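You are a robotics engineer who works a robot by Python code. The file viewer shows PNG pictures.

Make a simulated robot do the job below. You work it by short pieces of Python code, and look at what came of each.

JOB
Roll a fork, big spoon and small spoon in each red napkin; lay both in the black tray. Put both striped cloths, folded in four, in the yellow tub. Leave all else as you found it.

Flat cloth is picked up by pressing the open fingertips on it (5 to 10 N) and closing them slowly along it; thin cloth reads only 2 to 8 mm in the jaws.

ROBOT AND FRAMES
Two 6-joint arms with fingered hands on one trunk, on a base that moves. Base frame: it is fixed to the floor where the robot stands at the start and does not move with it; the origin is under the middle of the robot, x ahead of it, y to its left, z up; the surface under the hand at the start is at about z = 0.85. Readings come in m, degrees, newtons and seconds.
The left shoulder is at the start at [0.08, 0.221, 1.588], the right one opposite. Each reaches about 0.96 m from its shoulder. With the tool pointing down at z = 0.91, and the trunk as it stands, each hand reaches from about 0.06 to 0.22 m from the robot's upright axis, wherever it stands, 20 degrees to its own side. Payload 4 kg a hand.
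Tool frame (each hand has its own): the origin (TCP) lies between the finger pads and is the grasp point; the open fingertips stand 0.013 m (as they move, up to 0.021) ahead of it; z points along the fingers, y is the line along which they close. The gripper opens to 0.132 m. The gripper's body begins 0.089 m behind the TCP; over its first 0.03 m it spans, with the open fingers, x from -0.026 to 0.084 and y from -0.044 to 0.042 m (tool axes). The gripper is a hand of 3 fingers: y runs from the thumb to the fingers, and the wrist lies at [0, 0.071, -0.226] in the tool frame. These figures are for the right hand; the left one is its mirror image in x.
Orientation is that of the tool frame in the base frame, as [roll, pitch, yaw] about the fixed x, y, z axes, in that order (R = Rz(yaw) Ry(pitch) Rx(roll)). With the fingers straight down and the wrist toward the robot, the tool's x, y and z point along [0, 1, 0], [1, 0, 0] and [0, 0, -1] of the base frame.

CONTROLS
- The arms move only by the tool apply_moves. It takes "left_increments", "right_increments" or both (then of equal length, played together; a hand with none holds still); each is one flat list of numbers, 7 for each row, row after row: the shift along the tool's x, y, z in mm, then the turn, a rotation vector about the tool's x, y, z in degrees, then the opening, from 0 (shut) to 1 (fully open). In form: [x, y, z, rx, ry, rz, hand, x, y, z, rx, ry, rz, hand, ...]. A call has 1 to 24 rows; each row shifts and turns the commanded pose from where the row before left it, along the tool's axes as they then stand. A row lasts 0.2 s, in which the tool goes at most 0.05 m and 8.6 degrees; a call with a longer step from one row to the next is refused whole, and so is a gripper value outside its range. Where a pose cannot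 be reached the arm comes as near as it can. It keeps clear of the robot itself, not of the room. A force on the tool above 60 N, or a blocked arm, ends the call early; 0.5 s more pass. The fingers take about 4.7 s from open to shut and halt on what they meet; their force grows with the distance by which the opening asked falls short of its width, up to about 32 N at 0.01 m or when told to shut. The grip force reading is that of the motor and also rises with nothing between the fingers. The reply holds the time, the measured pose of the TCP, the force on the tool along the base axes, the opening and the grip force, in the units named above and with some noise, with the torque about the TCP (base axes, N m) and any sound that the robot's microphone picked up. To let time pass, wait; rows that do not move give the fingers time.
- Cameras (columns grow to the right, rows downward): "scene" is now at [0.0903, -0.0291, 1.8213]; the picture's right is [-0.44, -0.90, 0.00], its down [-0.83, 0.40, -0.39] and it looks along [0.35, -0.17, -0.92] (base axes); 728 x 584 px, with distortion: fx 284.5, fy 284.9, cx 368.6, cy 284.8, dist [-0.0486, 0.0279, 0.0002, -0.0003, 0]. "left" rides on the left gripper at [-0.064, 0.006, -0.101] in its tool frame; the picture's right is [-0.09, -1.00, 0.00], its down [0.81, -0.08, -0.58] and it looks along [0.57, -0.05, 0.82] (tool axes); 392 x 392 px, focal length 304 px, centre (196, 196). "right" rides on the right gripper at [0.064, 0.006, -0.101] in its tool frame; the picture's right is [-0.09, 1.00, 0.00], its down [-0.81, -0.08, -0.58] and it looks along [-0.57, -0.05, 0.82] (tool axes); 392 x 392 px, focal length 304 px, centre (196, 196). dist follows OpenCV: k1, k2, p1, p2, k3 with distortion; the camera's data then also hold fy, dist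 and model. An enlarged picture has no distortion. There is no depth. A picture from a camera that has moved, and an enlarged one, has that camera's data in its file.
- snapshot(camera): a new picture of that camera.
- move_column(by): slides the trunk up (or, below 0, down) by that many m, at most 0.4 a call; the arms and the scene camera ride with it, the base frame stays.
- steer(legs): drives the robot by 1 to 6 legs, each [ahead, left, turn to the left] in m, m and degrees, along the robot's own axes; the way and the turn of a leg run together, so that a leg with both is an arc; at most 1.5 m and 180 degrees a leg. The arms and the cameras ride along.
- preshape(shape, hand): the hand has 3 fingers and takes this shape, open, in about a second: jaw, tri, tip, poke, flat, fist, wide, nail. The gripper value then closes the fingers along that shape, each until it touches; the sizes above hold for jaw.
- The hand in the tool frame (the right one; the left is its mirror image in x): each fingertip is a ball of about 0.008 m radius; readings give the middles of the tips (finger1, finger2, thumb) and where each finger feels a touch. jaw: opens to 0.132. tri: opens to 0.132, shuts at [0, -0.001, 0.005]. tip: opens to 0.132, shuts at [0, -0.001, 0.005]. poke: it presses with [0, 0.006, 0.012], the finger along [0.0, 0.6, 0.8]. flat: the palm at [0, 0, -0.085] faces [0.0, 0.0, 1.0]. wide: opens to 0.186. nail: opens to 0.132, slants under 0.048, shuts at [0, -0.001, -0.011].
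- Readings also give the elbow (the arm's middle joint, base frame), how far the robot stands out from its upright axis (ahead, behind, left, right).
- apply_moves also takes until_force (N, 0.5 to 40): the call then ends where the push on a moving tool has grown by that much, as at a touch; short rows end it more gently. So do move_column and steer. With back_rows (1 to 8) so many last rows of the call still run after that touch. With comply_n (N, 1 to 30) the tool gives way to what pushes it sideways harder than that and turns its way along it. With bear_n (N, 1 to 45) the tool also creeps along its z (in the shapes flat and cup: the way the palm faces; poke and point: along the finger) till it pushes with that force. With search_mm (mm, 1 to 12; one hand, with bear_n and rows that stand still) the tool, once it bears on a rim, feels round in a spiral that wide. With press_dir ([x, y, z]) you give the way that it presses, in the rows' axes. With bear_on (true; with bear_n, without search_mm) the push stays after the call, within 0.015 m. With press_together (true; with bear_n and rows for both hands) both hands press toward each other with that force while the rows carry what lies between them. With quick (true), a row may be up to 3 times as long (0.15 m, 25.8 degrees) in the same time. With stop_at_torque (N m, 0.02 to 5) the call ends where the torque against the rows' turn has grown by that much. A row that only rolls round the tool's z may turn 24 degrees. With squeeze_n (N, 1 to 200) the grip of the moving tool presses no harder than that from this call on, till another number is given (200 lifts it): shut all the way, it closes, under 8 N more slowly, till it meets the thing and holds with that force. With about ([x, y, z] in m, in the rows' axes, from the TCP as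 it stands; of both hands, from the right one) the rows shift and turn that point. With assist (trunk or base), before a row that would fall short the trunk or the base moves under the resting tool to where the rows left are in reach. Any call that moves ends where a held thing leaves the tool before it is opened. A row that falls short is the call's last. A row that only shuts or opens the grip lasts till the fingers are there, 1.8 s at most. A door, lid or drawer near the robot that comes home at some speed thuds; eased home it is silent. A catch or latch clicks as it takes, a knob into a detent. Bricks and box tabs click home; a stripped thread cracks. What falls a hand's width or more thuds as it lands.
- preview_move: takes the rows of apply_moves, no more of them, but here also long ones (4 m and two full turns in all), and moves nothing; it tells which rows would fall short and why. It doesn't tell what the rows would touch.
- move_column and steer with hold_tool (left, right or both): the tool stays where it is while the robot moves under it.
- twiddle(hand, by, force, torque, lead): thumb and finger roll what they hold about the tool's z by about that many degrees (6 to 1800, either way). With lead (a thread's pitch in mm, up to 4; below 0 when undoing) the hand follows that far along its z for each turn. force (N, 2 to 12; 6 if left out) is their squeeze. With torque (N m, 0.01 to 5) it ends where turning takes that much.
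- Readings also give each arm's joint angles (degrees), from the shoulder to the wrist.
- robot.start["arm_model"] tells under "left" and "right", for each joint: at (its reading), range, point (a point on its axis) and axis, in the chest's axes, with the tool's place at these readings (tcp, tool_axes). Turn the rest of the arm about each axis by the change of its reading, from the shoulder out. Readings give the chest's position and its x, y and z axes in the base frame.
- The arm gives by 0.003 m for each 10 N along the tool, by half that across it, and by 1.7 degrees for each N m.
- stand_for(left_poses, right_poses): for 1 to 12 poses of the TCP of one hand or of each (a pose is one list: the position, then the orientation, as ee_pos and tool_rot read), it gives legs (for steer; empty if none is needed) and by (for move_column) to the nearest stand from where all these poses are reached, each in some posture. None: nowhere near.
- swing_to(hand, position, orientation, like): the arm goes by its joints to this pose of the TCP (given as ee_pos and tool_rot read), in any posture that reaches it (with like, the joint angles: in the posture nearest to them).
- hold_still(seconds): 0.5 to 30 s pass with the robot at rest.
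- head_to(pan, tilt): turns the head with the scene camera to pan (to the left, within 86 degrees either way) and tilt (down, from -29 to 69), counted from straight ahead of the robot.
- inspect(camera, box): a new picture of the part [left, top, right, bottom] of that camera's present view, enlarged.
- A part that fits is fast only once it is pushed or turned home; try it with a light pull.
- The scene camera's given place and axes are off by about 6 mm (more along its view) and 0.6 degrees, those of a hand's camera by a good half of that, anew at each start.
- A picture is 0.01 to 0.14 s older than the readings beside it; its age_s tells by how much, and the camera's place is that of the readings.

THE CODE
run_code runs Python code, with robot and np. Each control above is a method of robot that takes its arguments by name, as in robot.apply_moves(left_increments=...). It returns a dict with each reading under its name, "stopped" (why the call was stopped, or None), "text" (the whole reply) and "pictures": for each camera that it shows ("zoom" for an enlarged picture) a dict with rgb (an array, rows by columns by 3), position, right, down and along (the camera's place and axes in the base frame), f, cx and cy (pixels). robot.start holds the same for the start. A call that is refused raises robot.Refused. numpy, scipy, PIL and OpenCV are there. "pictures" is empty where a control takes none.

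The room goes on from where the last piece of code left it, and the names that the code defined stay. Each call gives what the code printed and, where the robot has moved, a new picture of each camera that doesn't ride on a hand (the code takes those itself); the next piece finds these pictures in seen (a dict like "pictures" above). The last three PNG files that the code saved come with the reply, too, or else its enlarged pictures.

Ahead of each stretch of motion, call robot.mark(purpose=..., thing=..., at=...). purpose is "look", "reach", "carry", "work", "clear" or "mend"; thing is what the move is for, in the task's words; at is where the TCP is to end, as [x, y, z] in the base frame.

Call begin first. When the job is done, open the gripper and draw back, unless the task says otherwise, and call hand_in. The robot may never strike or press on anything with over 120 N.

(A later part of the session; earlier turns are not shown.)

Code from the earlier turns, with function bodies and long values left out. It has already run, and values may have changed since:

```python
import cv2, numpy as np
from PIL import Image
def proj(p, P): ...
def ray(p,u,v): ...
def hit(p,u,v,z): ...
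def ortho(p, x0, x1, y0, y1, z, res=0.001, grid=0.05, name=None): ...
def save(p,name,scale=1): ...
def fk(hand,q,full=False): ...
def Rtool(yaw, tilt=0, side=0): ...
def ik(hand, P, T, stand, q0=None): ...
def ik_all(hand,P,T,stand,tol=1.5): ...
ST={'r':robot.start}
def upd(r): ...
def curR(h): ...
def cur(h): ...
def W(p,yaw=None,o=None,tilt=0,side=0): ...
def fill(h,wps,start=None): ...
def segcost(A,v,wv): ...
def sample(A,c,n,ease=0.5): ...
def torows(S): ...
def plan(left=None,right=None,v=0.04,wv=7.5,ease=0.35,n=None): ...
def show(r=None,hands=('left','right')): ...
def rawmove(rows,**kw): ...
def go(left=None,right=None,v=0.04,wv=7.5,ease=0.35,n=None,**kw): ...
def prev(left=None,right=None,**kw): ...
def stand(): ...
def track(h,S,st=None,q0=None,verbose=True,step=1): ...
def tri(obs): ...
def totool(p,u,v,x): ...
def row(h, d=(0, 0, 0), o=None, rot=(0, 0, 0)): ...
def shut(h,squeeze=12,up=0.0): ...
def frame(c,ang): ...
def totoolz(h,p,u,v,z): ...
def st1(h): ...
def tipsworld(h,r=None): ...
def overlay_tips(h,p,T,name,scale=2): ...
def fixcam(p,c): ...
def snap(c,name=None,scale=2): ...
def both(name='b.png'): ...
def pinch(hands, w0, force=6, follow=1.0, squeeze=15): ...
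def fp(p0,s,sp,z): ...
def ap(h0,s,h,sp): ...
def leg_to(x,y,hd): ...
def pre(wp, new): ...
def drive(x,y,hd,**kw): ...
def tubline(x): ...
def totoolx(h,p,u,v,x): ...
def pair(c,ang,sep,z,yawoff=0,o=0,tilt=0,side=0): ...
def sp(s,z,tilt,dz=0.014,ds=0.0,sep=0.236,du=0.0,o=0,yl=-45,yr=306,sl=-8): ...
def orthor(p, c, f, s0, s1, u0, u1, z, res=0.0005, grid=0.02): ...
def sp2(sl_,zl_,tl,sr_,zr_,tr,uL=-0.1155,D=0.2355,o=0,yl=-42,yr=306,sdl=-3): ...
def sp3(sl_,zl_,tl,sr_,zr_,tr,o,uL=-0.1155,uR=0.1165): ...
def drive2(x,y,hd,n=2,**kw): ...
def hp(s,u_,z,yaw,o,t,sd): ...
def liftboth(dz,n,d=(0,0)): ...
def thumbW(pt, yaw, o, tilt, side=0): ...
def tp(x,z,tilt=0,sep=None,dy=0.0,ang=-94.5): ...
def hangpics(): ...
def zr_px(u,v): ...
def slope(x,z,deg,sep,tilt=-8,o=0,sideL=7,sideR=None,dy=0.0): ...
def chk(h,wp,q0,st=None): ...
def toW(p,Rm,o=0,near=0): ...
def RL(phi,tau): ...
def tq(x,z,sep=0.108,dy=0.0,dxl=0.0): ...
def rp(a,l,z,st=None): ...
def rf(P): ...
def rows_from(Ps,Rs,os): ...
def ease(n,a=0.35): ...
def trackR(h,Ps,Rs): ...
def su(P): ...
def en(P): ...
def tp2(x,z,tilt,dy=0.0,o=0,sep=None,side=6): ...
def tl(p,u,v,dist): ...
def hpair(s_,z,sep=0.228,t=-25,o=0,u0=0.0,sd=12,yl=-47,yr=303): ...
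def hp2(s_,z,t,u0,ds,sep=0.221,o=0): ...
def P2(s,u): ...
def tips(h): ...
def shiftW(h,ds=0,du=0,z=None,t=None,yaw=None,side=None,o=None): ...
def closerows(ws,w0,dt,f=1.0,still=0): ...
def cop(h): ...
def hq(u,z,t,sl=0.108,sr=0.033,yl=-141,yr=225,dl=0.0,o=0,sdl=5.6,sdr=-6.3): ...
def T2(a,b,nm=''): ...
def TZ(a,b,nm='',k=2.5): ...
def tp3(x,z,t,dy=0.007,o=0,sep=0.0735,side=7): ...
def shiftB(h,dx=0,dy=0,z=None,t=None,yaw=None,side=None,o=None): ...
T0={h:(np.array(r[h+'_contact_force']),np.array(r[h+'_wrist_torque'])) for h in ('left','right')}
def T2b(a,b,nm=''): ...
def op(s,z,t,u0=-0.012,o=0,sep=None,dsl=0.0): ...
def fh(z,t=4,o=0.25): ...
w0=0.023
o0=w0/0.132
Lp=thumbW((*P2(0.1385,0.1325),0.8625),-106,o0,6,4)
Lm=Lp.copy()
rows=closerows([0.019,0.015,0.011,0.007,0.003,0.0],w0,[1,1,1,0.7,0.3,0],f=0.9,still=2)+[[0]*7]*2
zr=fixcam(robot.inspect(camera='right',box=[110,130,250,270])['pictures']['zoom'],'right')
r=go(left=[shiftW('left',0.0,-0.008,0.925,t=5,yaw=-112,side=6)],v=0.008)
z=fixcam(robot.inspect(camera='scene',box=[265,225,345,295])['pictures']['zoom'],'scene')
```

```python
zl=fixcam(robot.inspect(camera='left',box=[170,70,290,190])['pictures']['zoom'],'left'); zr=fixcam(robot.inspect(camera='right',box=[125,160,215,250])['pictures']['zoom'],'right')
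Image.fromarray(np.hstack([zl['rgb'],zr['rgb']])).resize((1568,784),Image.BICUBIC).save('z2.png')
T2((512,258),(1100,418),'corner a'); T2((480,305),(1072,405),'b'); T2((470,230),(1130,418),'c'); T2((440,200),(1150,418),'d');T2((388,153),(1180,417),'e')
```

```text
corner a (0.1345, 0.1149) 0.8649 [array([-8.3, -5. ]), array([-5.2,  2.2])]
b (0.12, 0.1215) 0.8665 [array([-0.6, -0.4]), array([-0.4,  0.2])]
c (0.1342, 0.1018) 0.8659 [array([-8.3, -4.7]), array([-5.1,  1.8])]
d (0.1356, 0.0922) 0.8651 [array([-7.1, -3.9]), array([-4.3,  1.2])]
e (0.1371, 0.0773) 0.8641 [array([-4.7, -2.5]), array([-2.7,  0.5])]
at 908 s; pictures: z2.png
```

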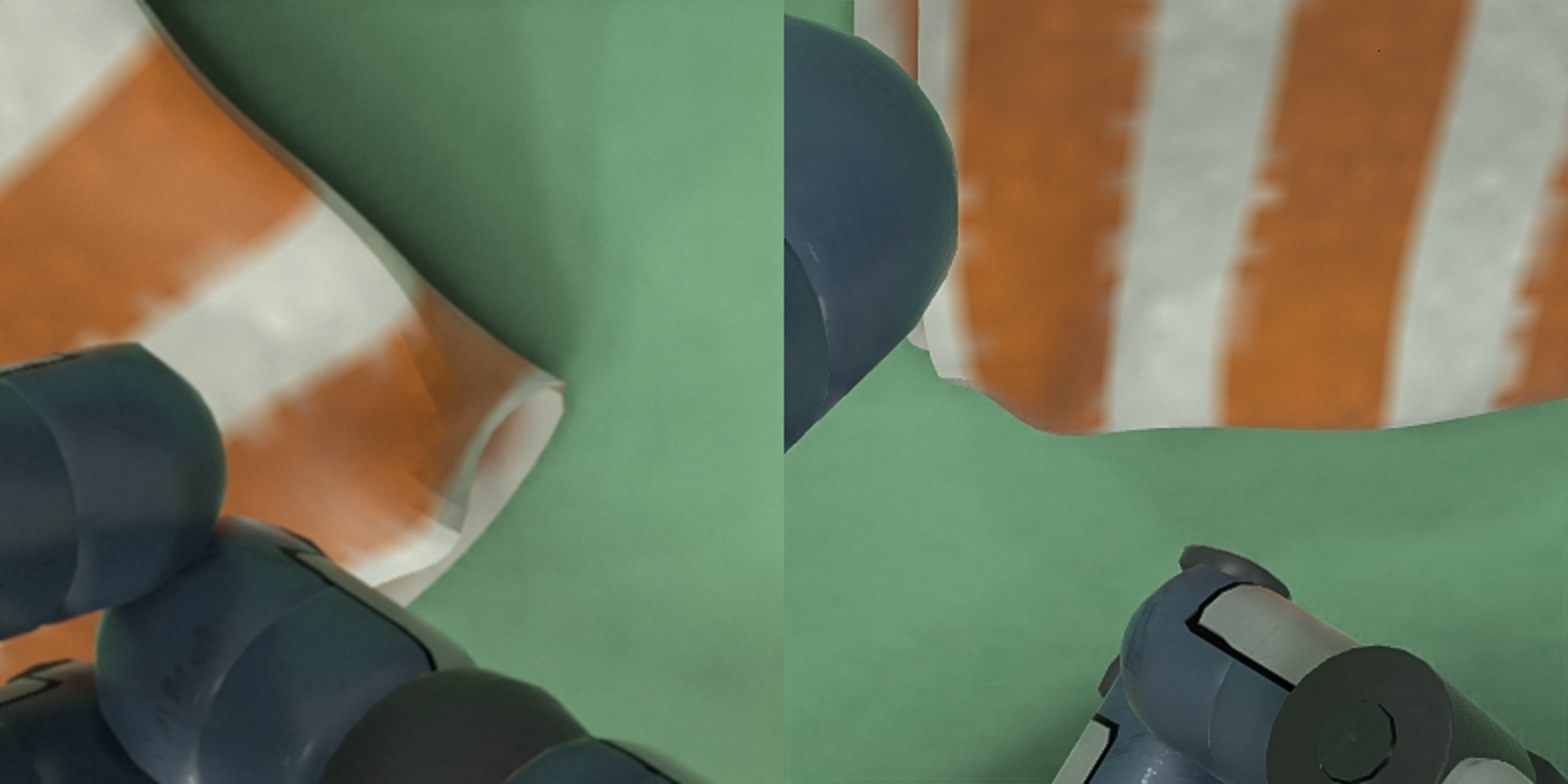

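```python
robot.mark(purpose='mend',thing='orange striped cloth',at=[float(x) for x in (*P2(0.118,0.09),0.865)])
w0=0.036; o0=w0/0.132
Lp=thumbW((*P2(0.1345,0.1335),0.8628),-115,o0,3,4); print(su(Lp[:3]),chk('left',Lp,ST['r']['left_joint angles']))
Lm=Lp.copy(); Lm[2]+=0.022
r=go(left=[Lm,Lp],n=8)
r=upd(robot.hold_still(seconds=0.5)); T0['left']=(np.array(r['left_contact_force']),np.array(r['left_wrist_torque']))
r=rawmove({'left':np.array([row('left')]*4)},bear_n=6); cop('left'); print([(su(t),round(t[2],4)) for t in tips('left')])
L,R=both('b.png')
```

```text
(0.124, 0.1089) (array([ -20.,   28.,   52.,  -24.,  -50., -132.]), np.float64(0.0))
left dF [-0.4  0.3 -2.9] dT [0.155 0.027 0.022] cop y -0.0543 w 0.036 [None, None, [-0.0044, -0.0297, 0.0142]]
[((0.1247, 0.0798), np.float64(0.8615)), ((0.1021, 0.0897), np.float64(0.8639)), ((0.135, 0.1335), np.float64(0.8618))]
at 912 s; pictures: scene, b.png
```

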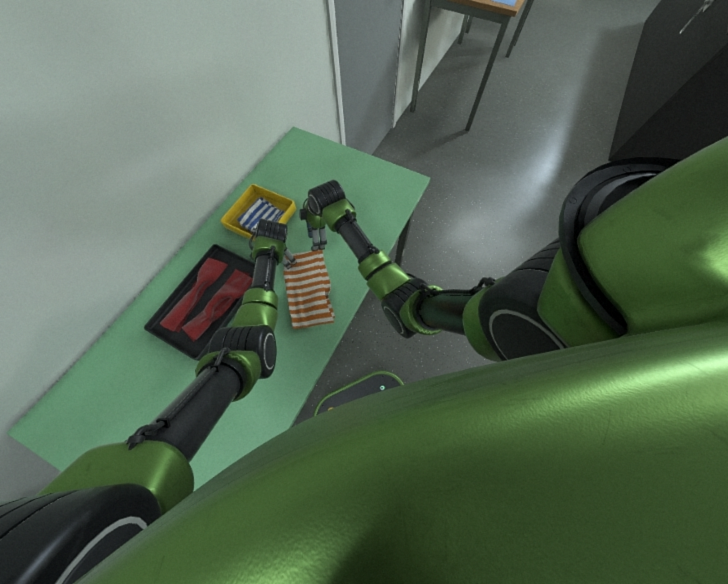

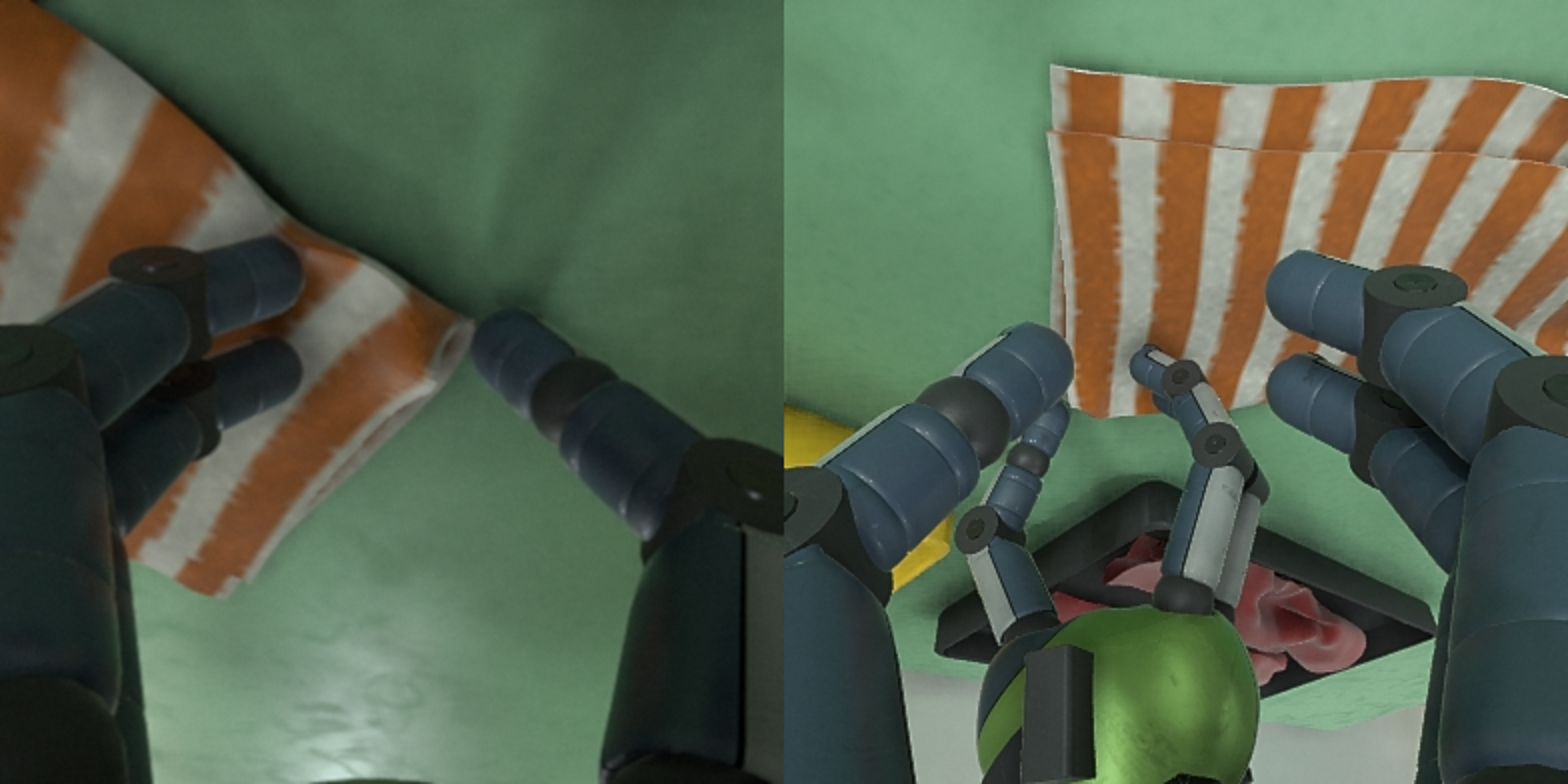

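```python
rows=closerows([0.036,0.036,0.036],0.036,[-1.0,-0.9,0])+closerows([0.032,0.028,0.024,0.020,0.016],0.036,[0.2,0.4,0.5,0.7,1.0],f=1.0)+[[0,0,0,0,0,0,0.016/0.132]]
r=rawmove({'left':np.array(rows,float)},bear_n=7,squeeze_n=15); cop('left')
L,R=both('b0.png')
rows=closerows([0.012,0.008,0.004,0.0],0.016,[1.0,1.0,0.6,0],f=0.6)+[[0]*7]*2
r=rawmove({'left':np.array(rows,float)},bear_n=6,squeeze_n=15); st1('left'); print(su(cur('left')[:3]),cur('left'))
L,R=both('b.png')
```

```text
left dF [-0.8 -0.3 -8.1] dT [-0.038 -0.008  0.037] cop y 0.0051 w 0.0105 [None, None, [-0.0056, -0.0097, 0.0124]]
[0.4773, -0.4843, 0.8636] w 0.0077 g 15.2 F [1.8, -1.1, 4.8] touch [None, None, [-0.0054, -0.0064, 0.0115]] tips [[-0.0116, 0.0082, 0.0031], [0.0124, 0.0069, 0.0037], [-0.0003, -0.0074, 0.0014]]
(0.118, 0.0964) [   0.4773   -0.4843    0.8636 -115.2522    6.2838    4.1248    0.    ]
at 916 s; pictures: scene, b0.png, b.png
```

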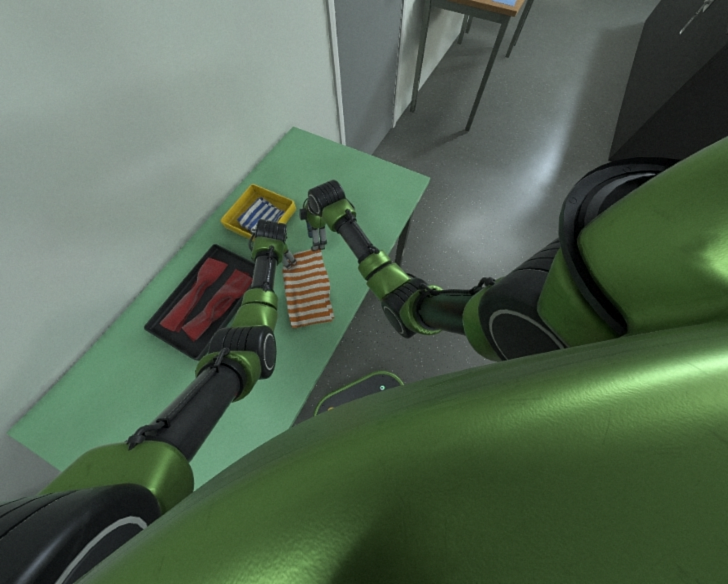

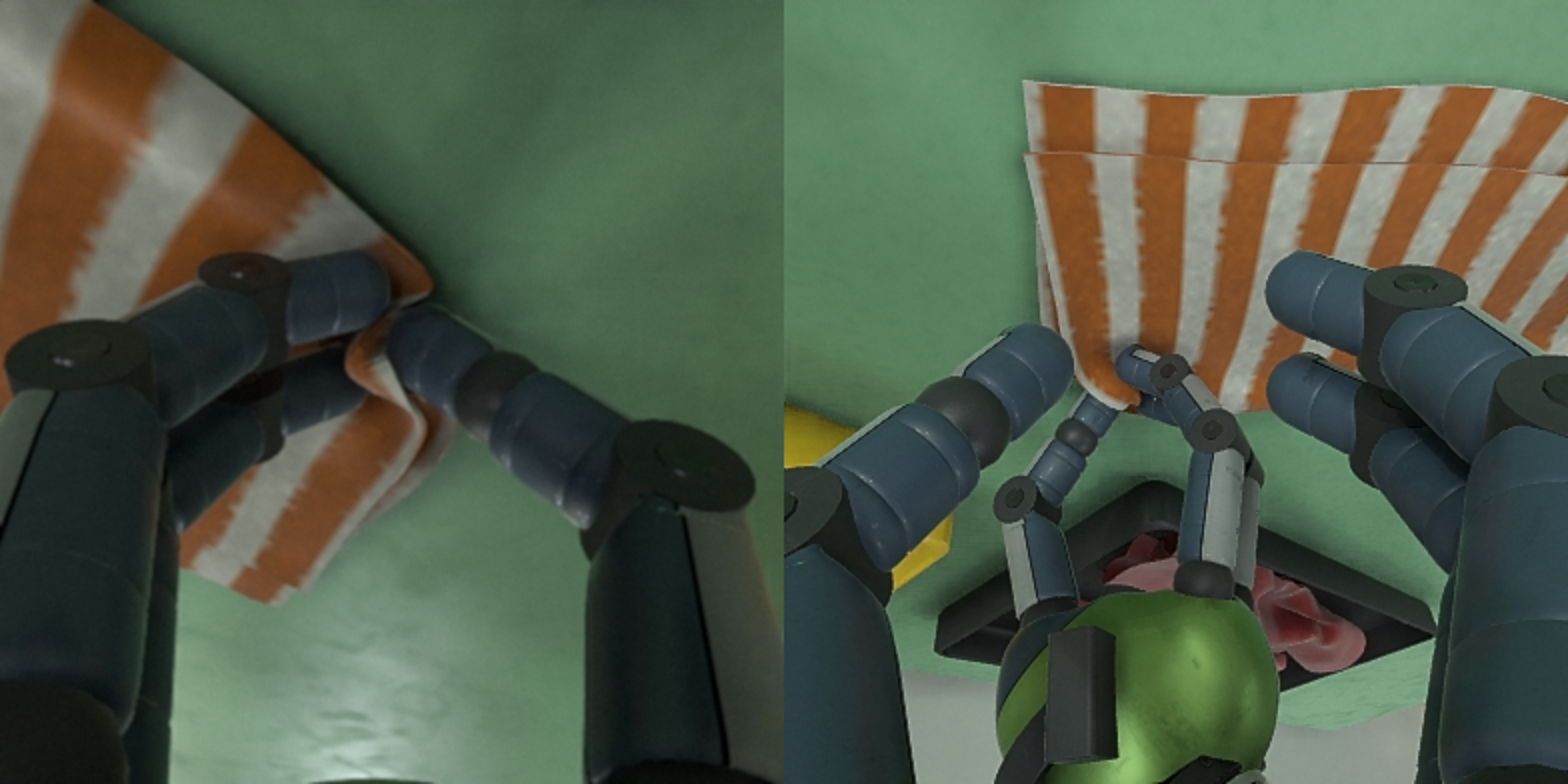

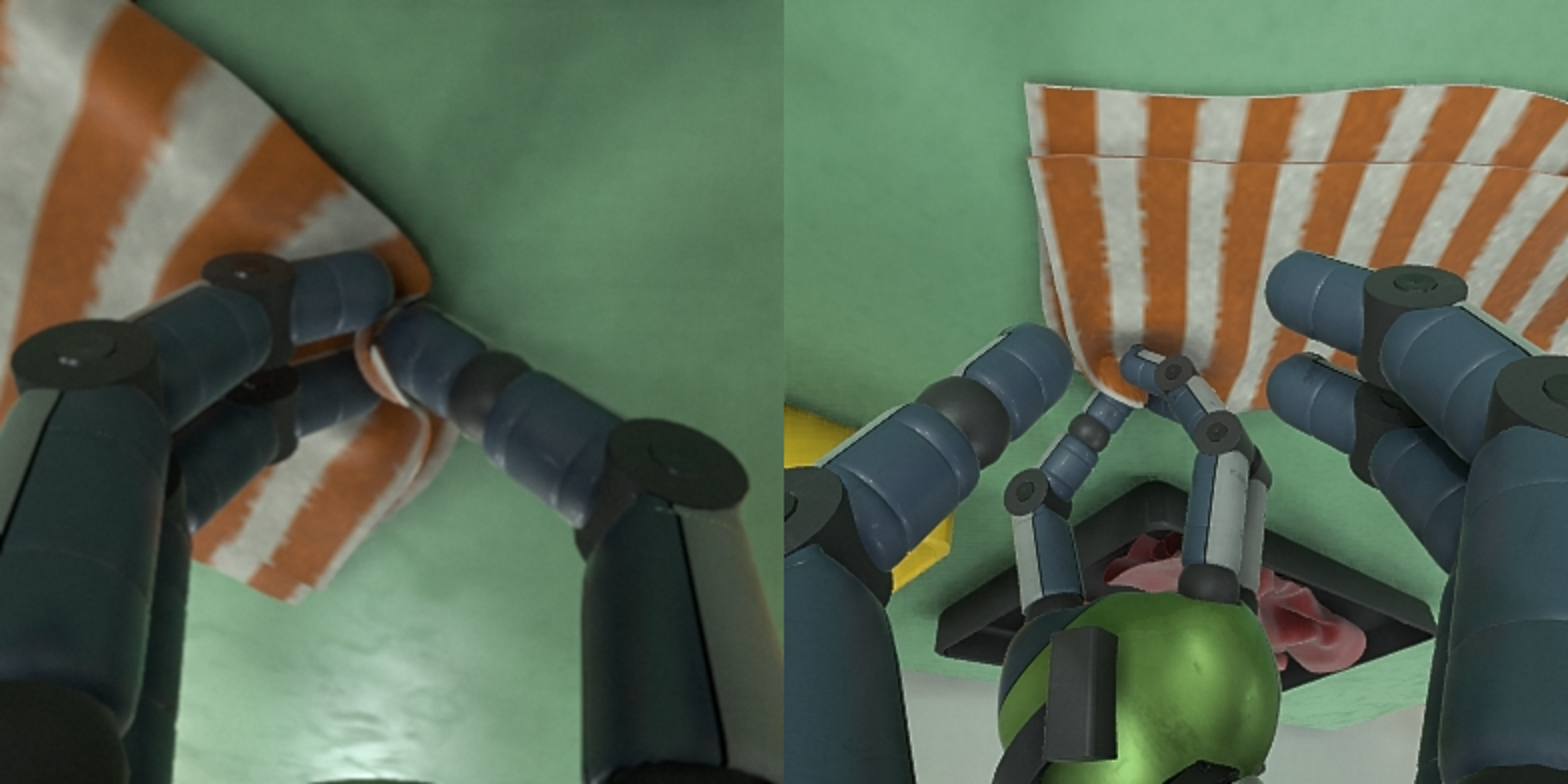

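```python
robot.mark(purpose='work',thing='orange striped cloth',at=[float(x) for x in (*P2(0.118,0.088),0.93)])
r=go(left=[shiftW('left',0.0,-0.008,0.93,t=3,yaw=-122,side=7)],v=0.01); st1('left')
L,R=both('b.png')
z=fixcam(robot.inspect(camera='scene',box=[255,225,355,335])['pictures']['zoom'],'scene'); save(z,'z.png',1.5)
```

```text
[0.4712, -0.4775, 0.9279] w 0.0047 g 14.6 F [0.1, -0.3, 0.3] touch None tips [[-0.0129, 0.0079, 0.0045], [0.0123, 0.0072, 0.0036], [0.0001, -0.0065, 0.0023]]
at 918 s; pictures: scene, b.png, z.png
```

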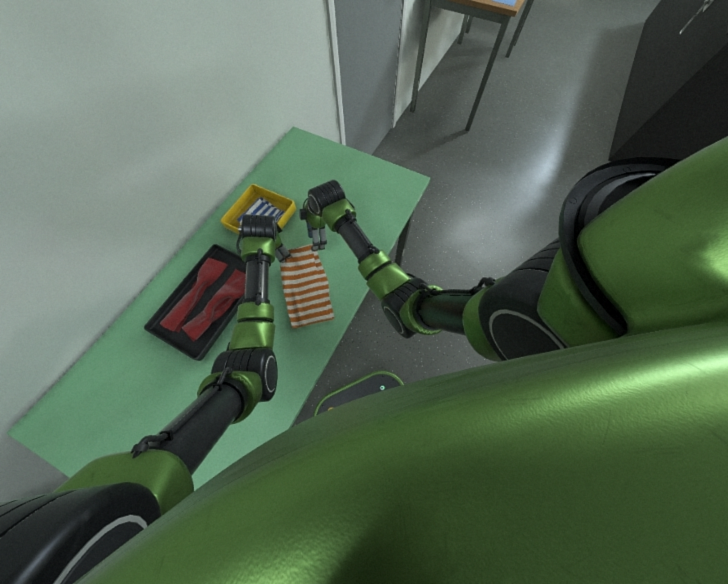

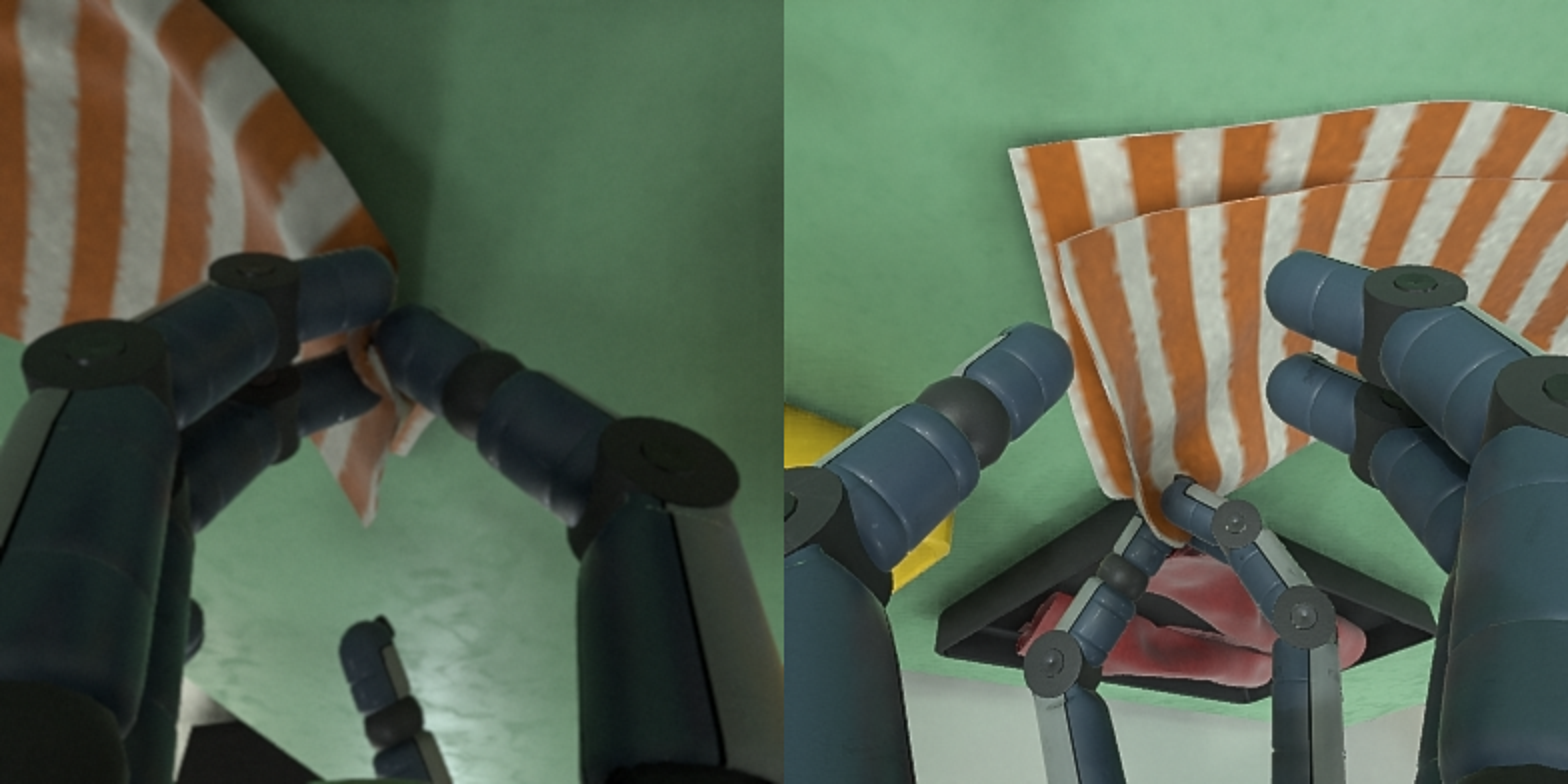

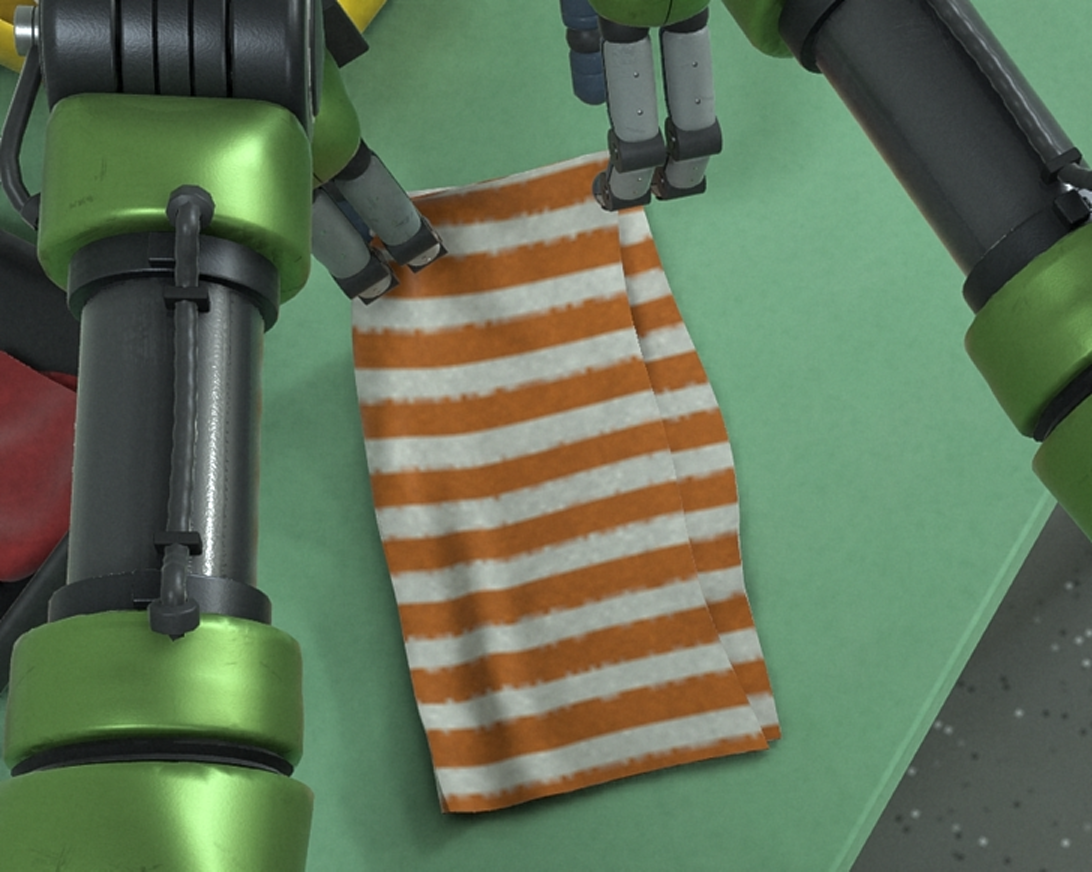

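```python
T2((367,525),(1058,243),'top corner'); Xb=T2((403,457),(1008,150),'bottom corner')
for zz in (0.852,0.86,0.87,0.88): print(zz,[su(hit(R,(u-784)/2,v/2,zz)) for u,v in [(1025,215),(1045,300),(1070,395),(1100,485)]])
zl=fixcam(robot.inspect(camera='left',box=[150,170,250,270])['pictures']['zoom'],'left'); zr=fixcam(robot.inspect(camera='right',box=[90,60,230,280])['pictures']['zoom'],'right')
Image.fromarray(np.hstack([zl['rgb'],zr['rgb']])).resize((1568,784),Image.BICUBIC).save('z2.png')
```

```text
top corner (0.0188, 0.1156) 0.8958 [array([0.5, 0.2]), array([ 0.7, -0.2])]
bottom corner (0.0144, 0.1291) 0.855 [array([0.9, 0.4]), array([ 1.3, -0.3])]
0.852 [(0.0386, 0.1287), (0.075, 0.1269), (0.1302, 0.123), (0.2061, 0.1143)]
0.86 [(0.0334, 0.1277), (0.0682, 0.126), (0.1209, 0.1222), (0.1934, 0.1139)]
0.87 [(0.0269, 0.1264), (0.0597, 0.1248), (0.1093, 0.1212), (0.1775, 0.1134)]
0.88 [(0.0205, 0.1251), (0.0512, 0.1236), (0.0977, 0.1203), (0.1617, 0.113)]
at 918 s; pictures: z2.png
```

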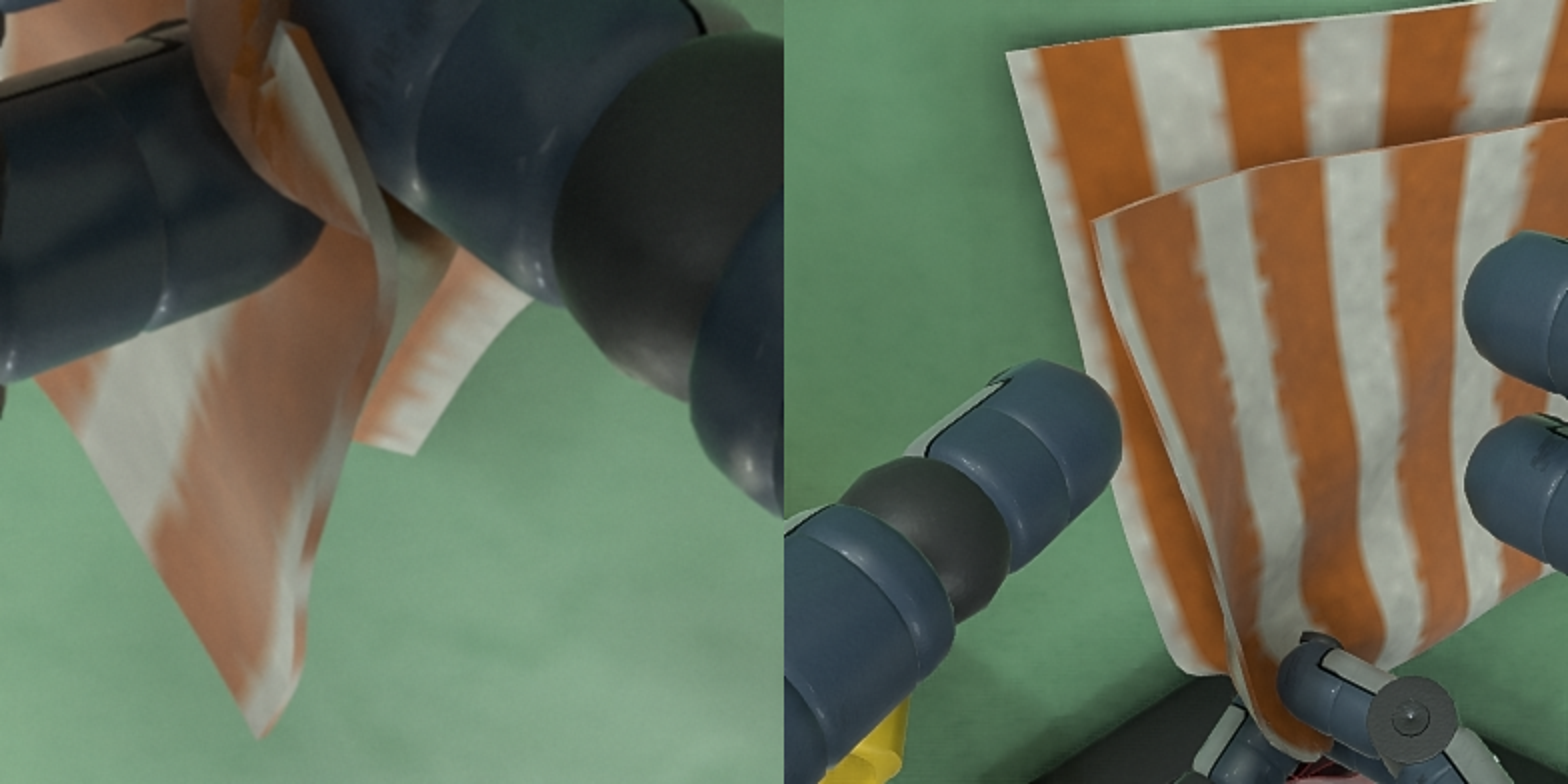

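```python
robot.mark(purpose='reach',thing='orange striped cloth',at=[float(x) for x in (*P2(0.048,0.105),0.88)])
w0=0.040; o0=w0/0.132
Rp=thumbW((*P2(0.046,0.146),0.905),228,o0,18,-20); print(su(Rp[:3]),Rp,chk('right',Rp,ST['r']['right_joint angles']))
Lp=shiftW('left',0.002,0.002,0.941,side=9)
Ss,rows=plan([Lp],[Rp],v=0.012,wv=4)
pv=robot.preview_move(left_increments=rows['left'].ravel().tolist(),right_increments=rows['right'].ravel().tolist()); print(pv['text'][:400])
if pv['text'].startswith('every row'):
    r=rawmove(rows); show()
    L,R=both('b.png'); print([(su(t),round(t[2],4)) for t in tips('right')])
```

```text
(0.0416, 0.1199) [  0.4355  -0.5524   0.9175 228.      18.     -20.       0.303 ] (array([ -10.,   33.,   52.,   13.,  -60., -163.]), np.float64(0.0))
every row is in reach
left fingertips at the last pose, as now bent (base frame): [[0.474, -0.464, 0.936], [0.461, -0.484, 0.94], [0.479, -0.481, 0.939]]
right fingertips at the last pose, as now bent (base frame): [[0.407, -0.539, 0.917], [0.424, -0.524, 0.926], [0.455, -0.569, 0.905]]
t 920.0 stopped: None | base [-0.0238, -0.0867, -41.0] chest z 1.4998
  left [ 0.4741 -0.4776  0.9414] [-122.2    3.4    8.8] w 0.0047 g 15.3 F [0.2, 0.5, 0.4] q [-19.0, 21.2, 0.0, 76.2, -11.4, -61.4, -146.7]
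  right [ 0.4347 -0.552   0.9173] [228.1  17.9 -20.1] w 0.0391 g 0.0 F [-1.5, 1.0, -1.0] q [-9.0, 32.2, 0.0, 54.1, 12.6, -60.7, -163.8]
[((0.0289, 0.0902), np.float64(0.9168)), ((0.0507, 0.0906), np.float64(0.9246)), ((0.0463, 0.1453), np.float64(0.9054))]
at 920 s; pictures: scene, b.png
```

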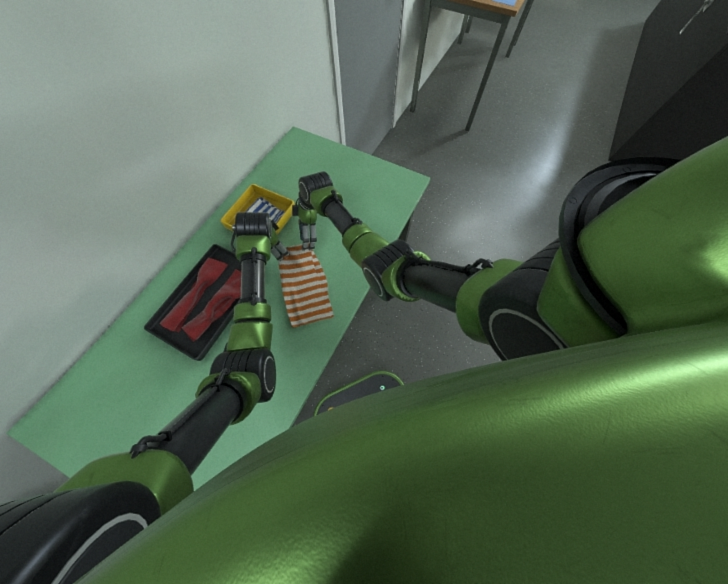

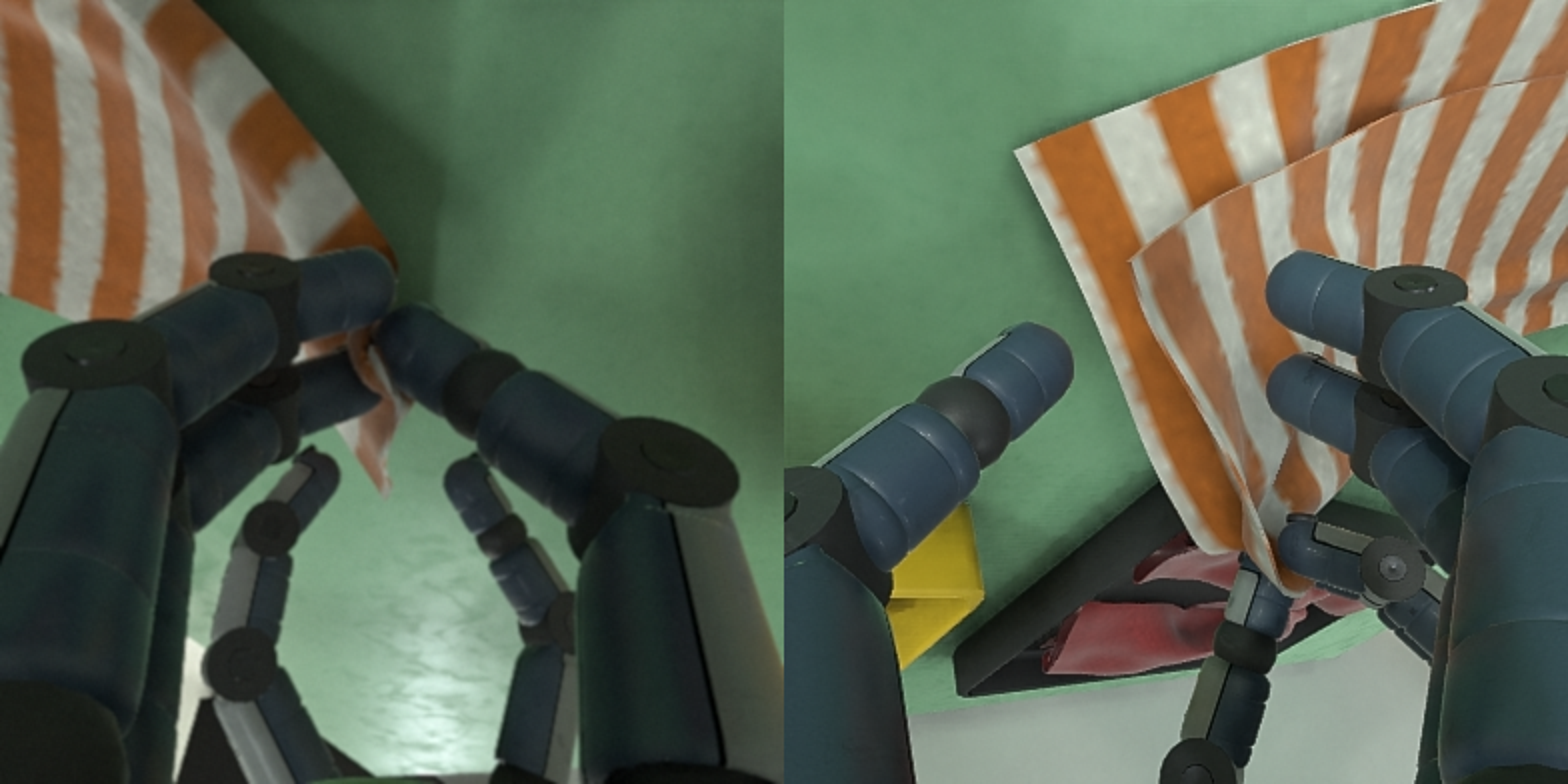

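```python
T2((387,493),(1130,262),'top corner')
pl=cur('left')[:3]; print(np.linalg.norm(Xb-np.array([0.4712,-0.4775,0.9279])))
for zz in (0.852,0.858,0.865,0.872):
    X=hit(R,(1015-784)/2,150/2,zz); X2=hit(R,(1212-784)/2,76/2,zz-0.002); print(zz,su(X),round(np.linalg.norm(X-pl),4),round(np.linalg.norm(X-X2),4))
for zz in (0.86,0.87,0.88,0.89,0.90,0.91): print(zz,[su(hit(R,(u-784)/2,v/2,zz)) for u,v in [(1052,228),(1090,315),(1130,415),(1165,495),(1205,552)]])
z=fixcam(robot.inspect(camera='scene',box=[270,225,340,285])['pictures']['zoom'],'scene'); save(z,'z.png',1.5)
```

```text
top corner (0.0269, 0.1213) 0.902 [array([0.2, 0. ]), array([ 0.3, -0.2])]
0.13332356591048228
0.852 (0.0303, 0.1347) 0.1346 0.0513
0.858 (0.0267, 0.1352) 0.1333 0.0491
0.865 (0.0226, 0.1357) 0.1323 0.0465
0.872 (0.0184, 0.1363) 0.1317 0.0439
0.86 [(0.0481, 0.1301), (0.0819, 0.1233), (0.1396, 0.1128), (0.2145, 0.0979), (0.3069, 0.0709)]
0.87 [(0.0404, 0.1313), (0.0716, 0.125), (0.1248, 0.1153), (0.1938, 0.1016), (0.2791, 0.0766)]
0.88 [(0.0327, 0.1325), (0.0613, 0.1267), (0.11, 0.1178), (0.1732, 0.1052), (0.2513, 0.0824)]
0.89 [(0.025, 0.1336), (0.0509, 0.1283), (0.0952, 0.1203), (0.1526, 0.1089), (0.2236, 0.0882)]
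0.9 [(0.0173, 0.1348), (0.0406, 0.13), (0.0804, 0.1229), (0.132, 0.1126), (0.1958, 0.0939)]
0.91 [(0.0096, 0.136), (0.0303, 0.1317), (0.0656, 0.1254), (0.1114, 0.1162), (0.168, 0.0997)]
at 920 s; pictures: z.png
```

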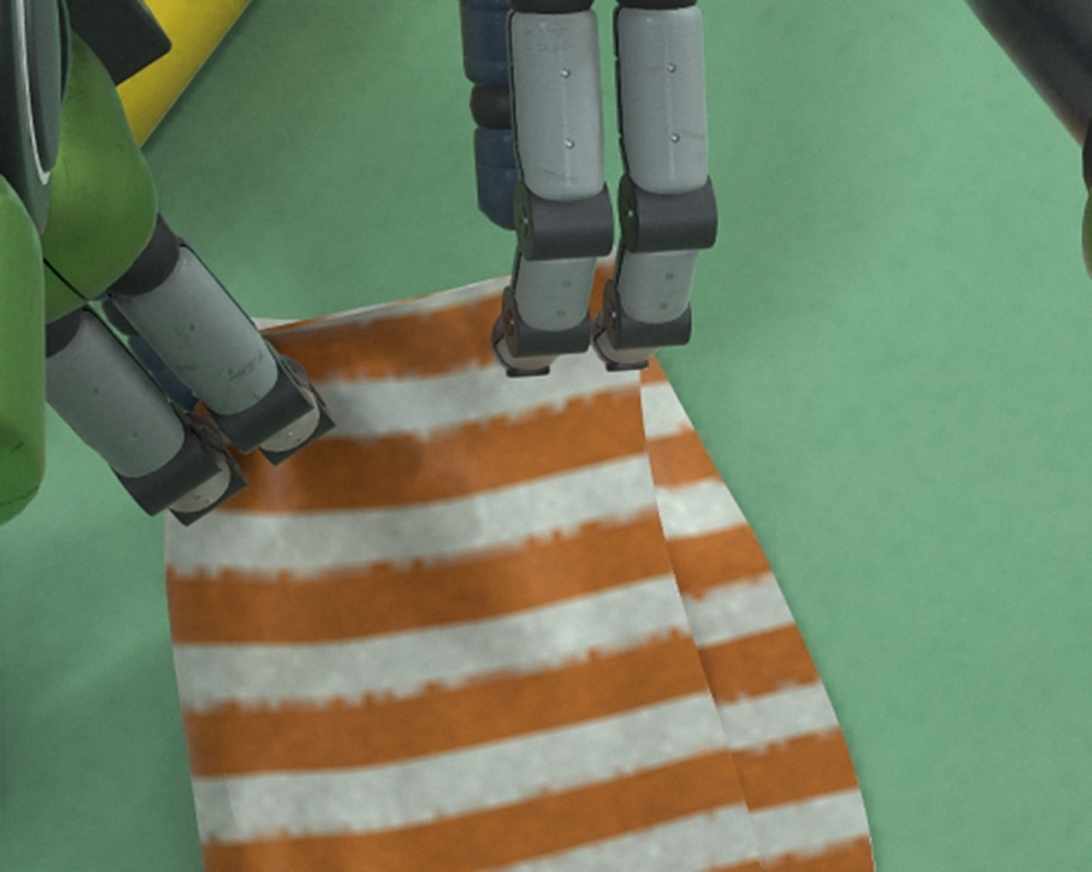

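```python
w0=0.038; o0=w0/0.132
Rp=thumbW((*P2(0.063,0.1415),0.8632),230,o0,18,-22); print(su(Rp[:3]),Rp,chk('right',Rp,ST['r']['right_joint angles']))
Rm_=thumbW((*P2(0.058,0.146),0.885),229,o0,18,-21)
Ss,rows=plan(None,[Rm_,Rp],v=0.008,wv=4)
pv=robot.preview_move(right_increments=rows['right'].ravel().tolist()); print(pv['text'][:400])
if pv['text'].startswith('every row'):
    r=rawmove(rows); show()
    L,R=both('b.png'); print([(su(t),round(t[2],4)) for t in tips('right')])
    zr=fixcam(robot.inspect(camera='right',box=[100,80,300,300])['pictures']['zoom'],'right'); save(zr,'zr.png',2)
```

```text
(0.0577, 0.1165) [  0.4453  -0.5392   0.8754 230.      18.     -22.       0.2879] (array([ -10.,   38.,   36.,   17.,  -49., -168.]), np.float64(0.0))
every row is in reach
right fingertips at the last pose, as now bent (base frame): [[0.417, -0.527, 0.875], [0.434, -0.512, 0.884], [0.467, -0.555, 0.863]]
t 921.6 stopped: None | base [-0.0238, -0.0867, -41.0] chest z 1.4998
  left [ 0.4741 -0.4775  0.9413] [-122.2    3.4    8.8] w 0.0047 g 15.4 F [0.1, -0.1, 0.3] q [-19.0, 21.1, 0.0, 76.2, -11.4, -61.4, -146.7]
  right [ 0.4459 -0.5396  0.8759] [229.8  18.  -21.8] w 0.0384 g 0.1 F [-1.3, 0.6, -1.0] q [-9.9, 36.3, 0.0, 39.4, 16.3, -50.4, -167.4]
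[((0.045, 0.0885), np.float64(0.8752)), ((0.0665, 0.0886), np.float64(0.8836)), ((0.0633, 0.1428), np.float64(0.8635))]
at 922 s; pictures: scene, b.png, zr.png
```

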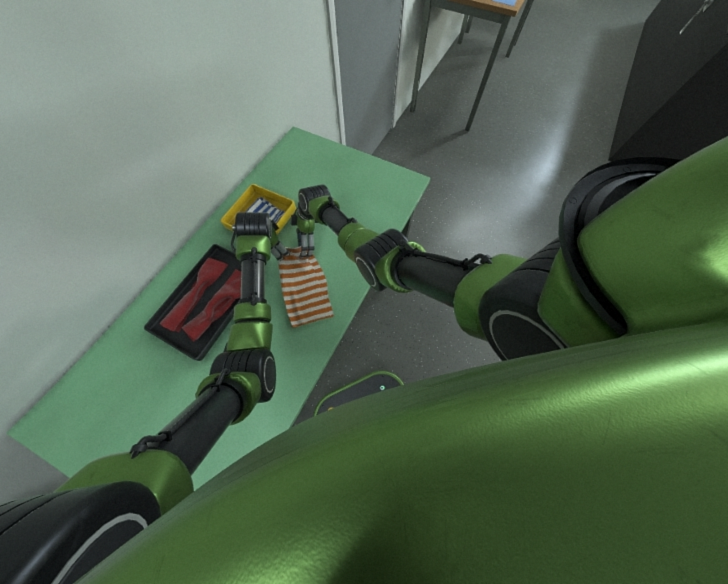

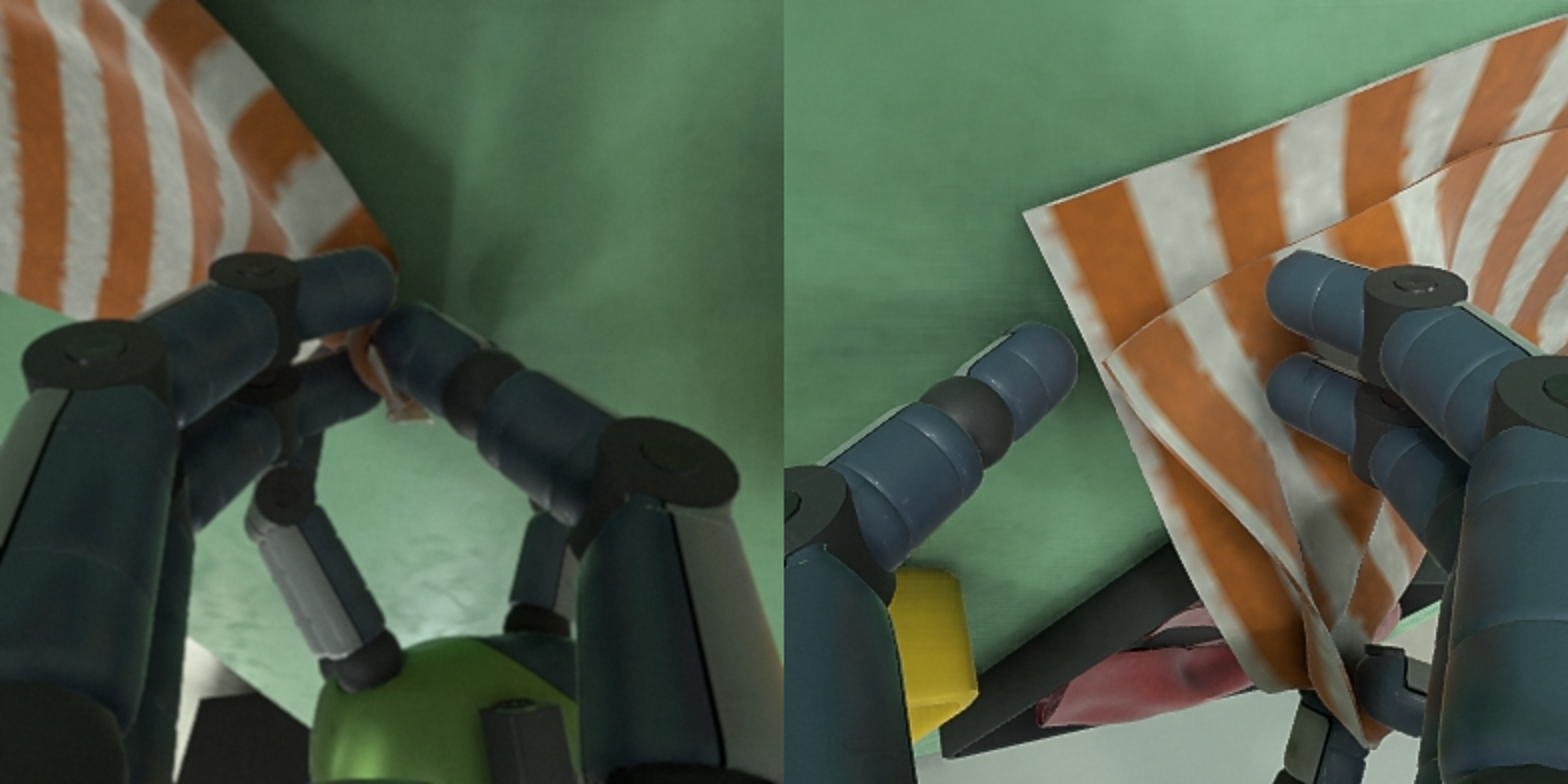

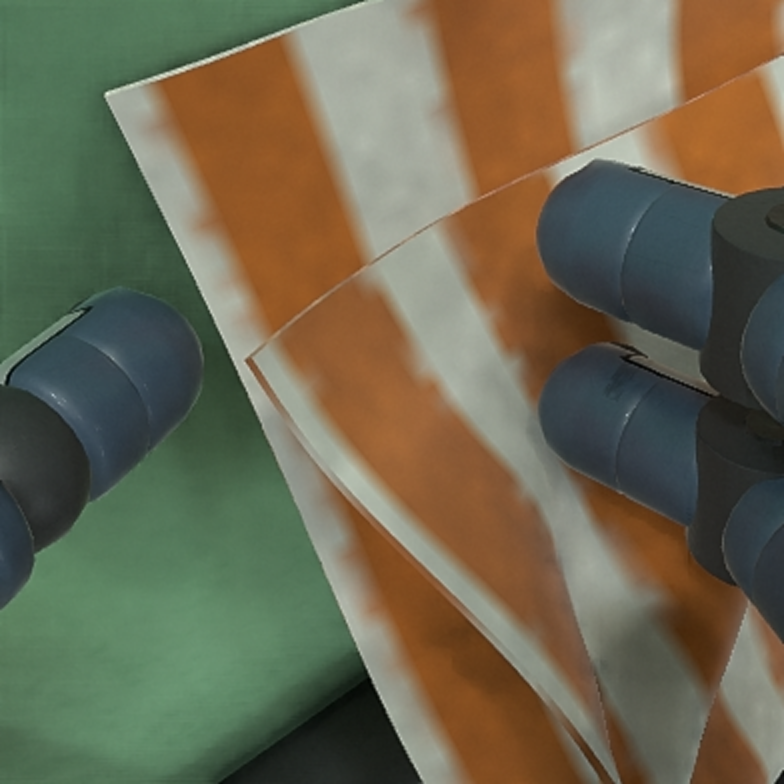

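```python
zl=fixcam(robot.inspect(camera='left',box=[170,180,240,250])['pictures']['zoom'],'left'); save(zl,'zl.png',2)
for a in [(385,420),(397,417),(432,421)]:
    T2(a,(1104,361),'top %s'%(a,)); T2(a,(1022,212),'bottom %s'%(a,))
Rm=curR('right'); pr=cur('right')[:3]
for zz in (0.853,0.858): print(zz,su(hit(R,(1022-784)/2,106,zz)))
```

```text
top (385, 420) (0.0421, 0.1223) 0.8811 [array([12.3,  2.6]), array([ 24.5, -11.3])]
bottom (385, 420) (0.0236, 0.1287) 0.8627 [array([11.9,  2.7]), array([ 29. , -12.5])]
top (397, 417) (0.044, 0.124) 0.8799 [array([9.6, 2. ]), array([18.6, -9. ])]
bottom (397, 417) (0.0254, 0.1308) 0.861 [array([9.2, 2.1]), array([21.8, -9.9])]
top (432, 421) (0.0465, 0.13) 0.8797 [array([1. , 0.2]), array([ 1.8, -1. ])]
bottom (432, 421) (0.0279, 0.1376) 0.8604 [array([0.7, 0.1]), array([ 1.4, -0.8])]
0.853 (0.0338, 0.1375)
0.858 (0.0299, 0.1379)
at 922 s; pictures: zl.png
```

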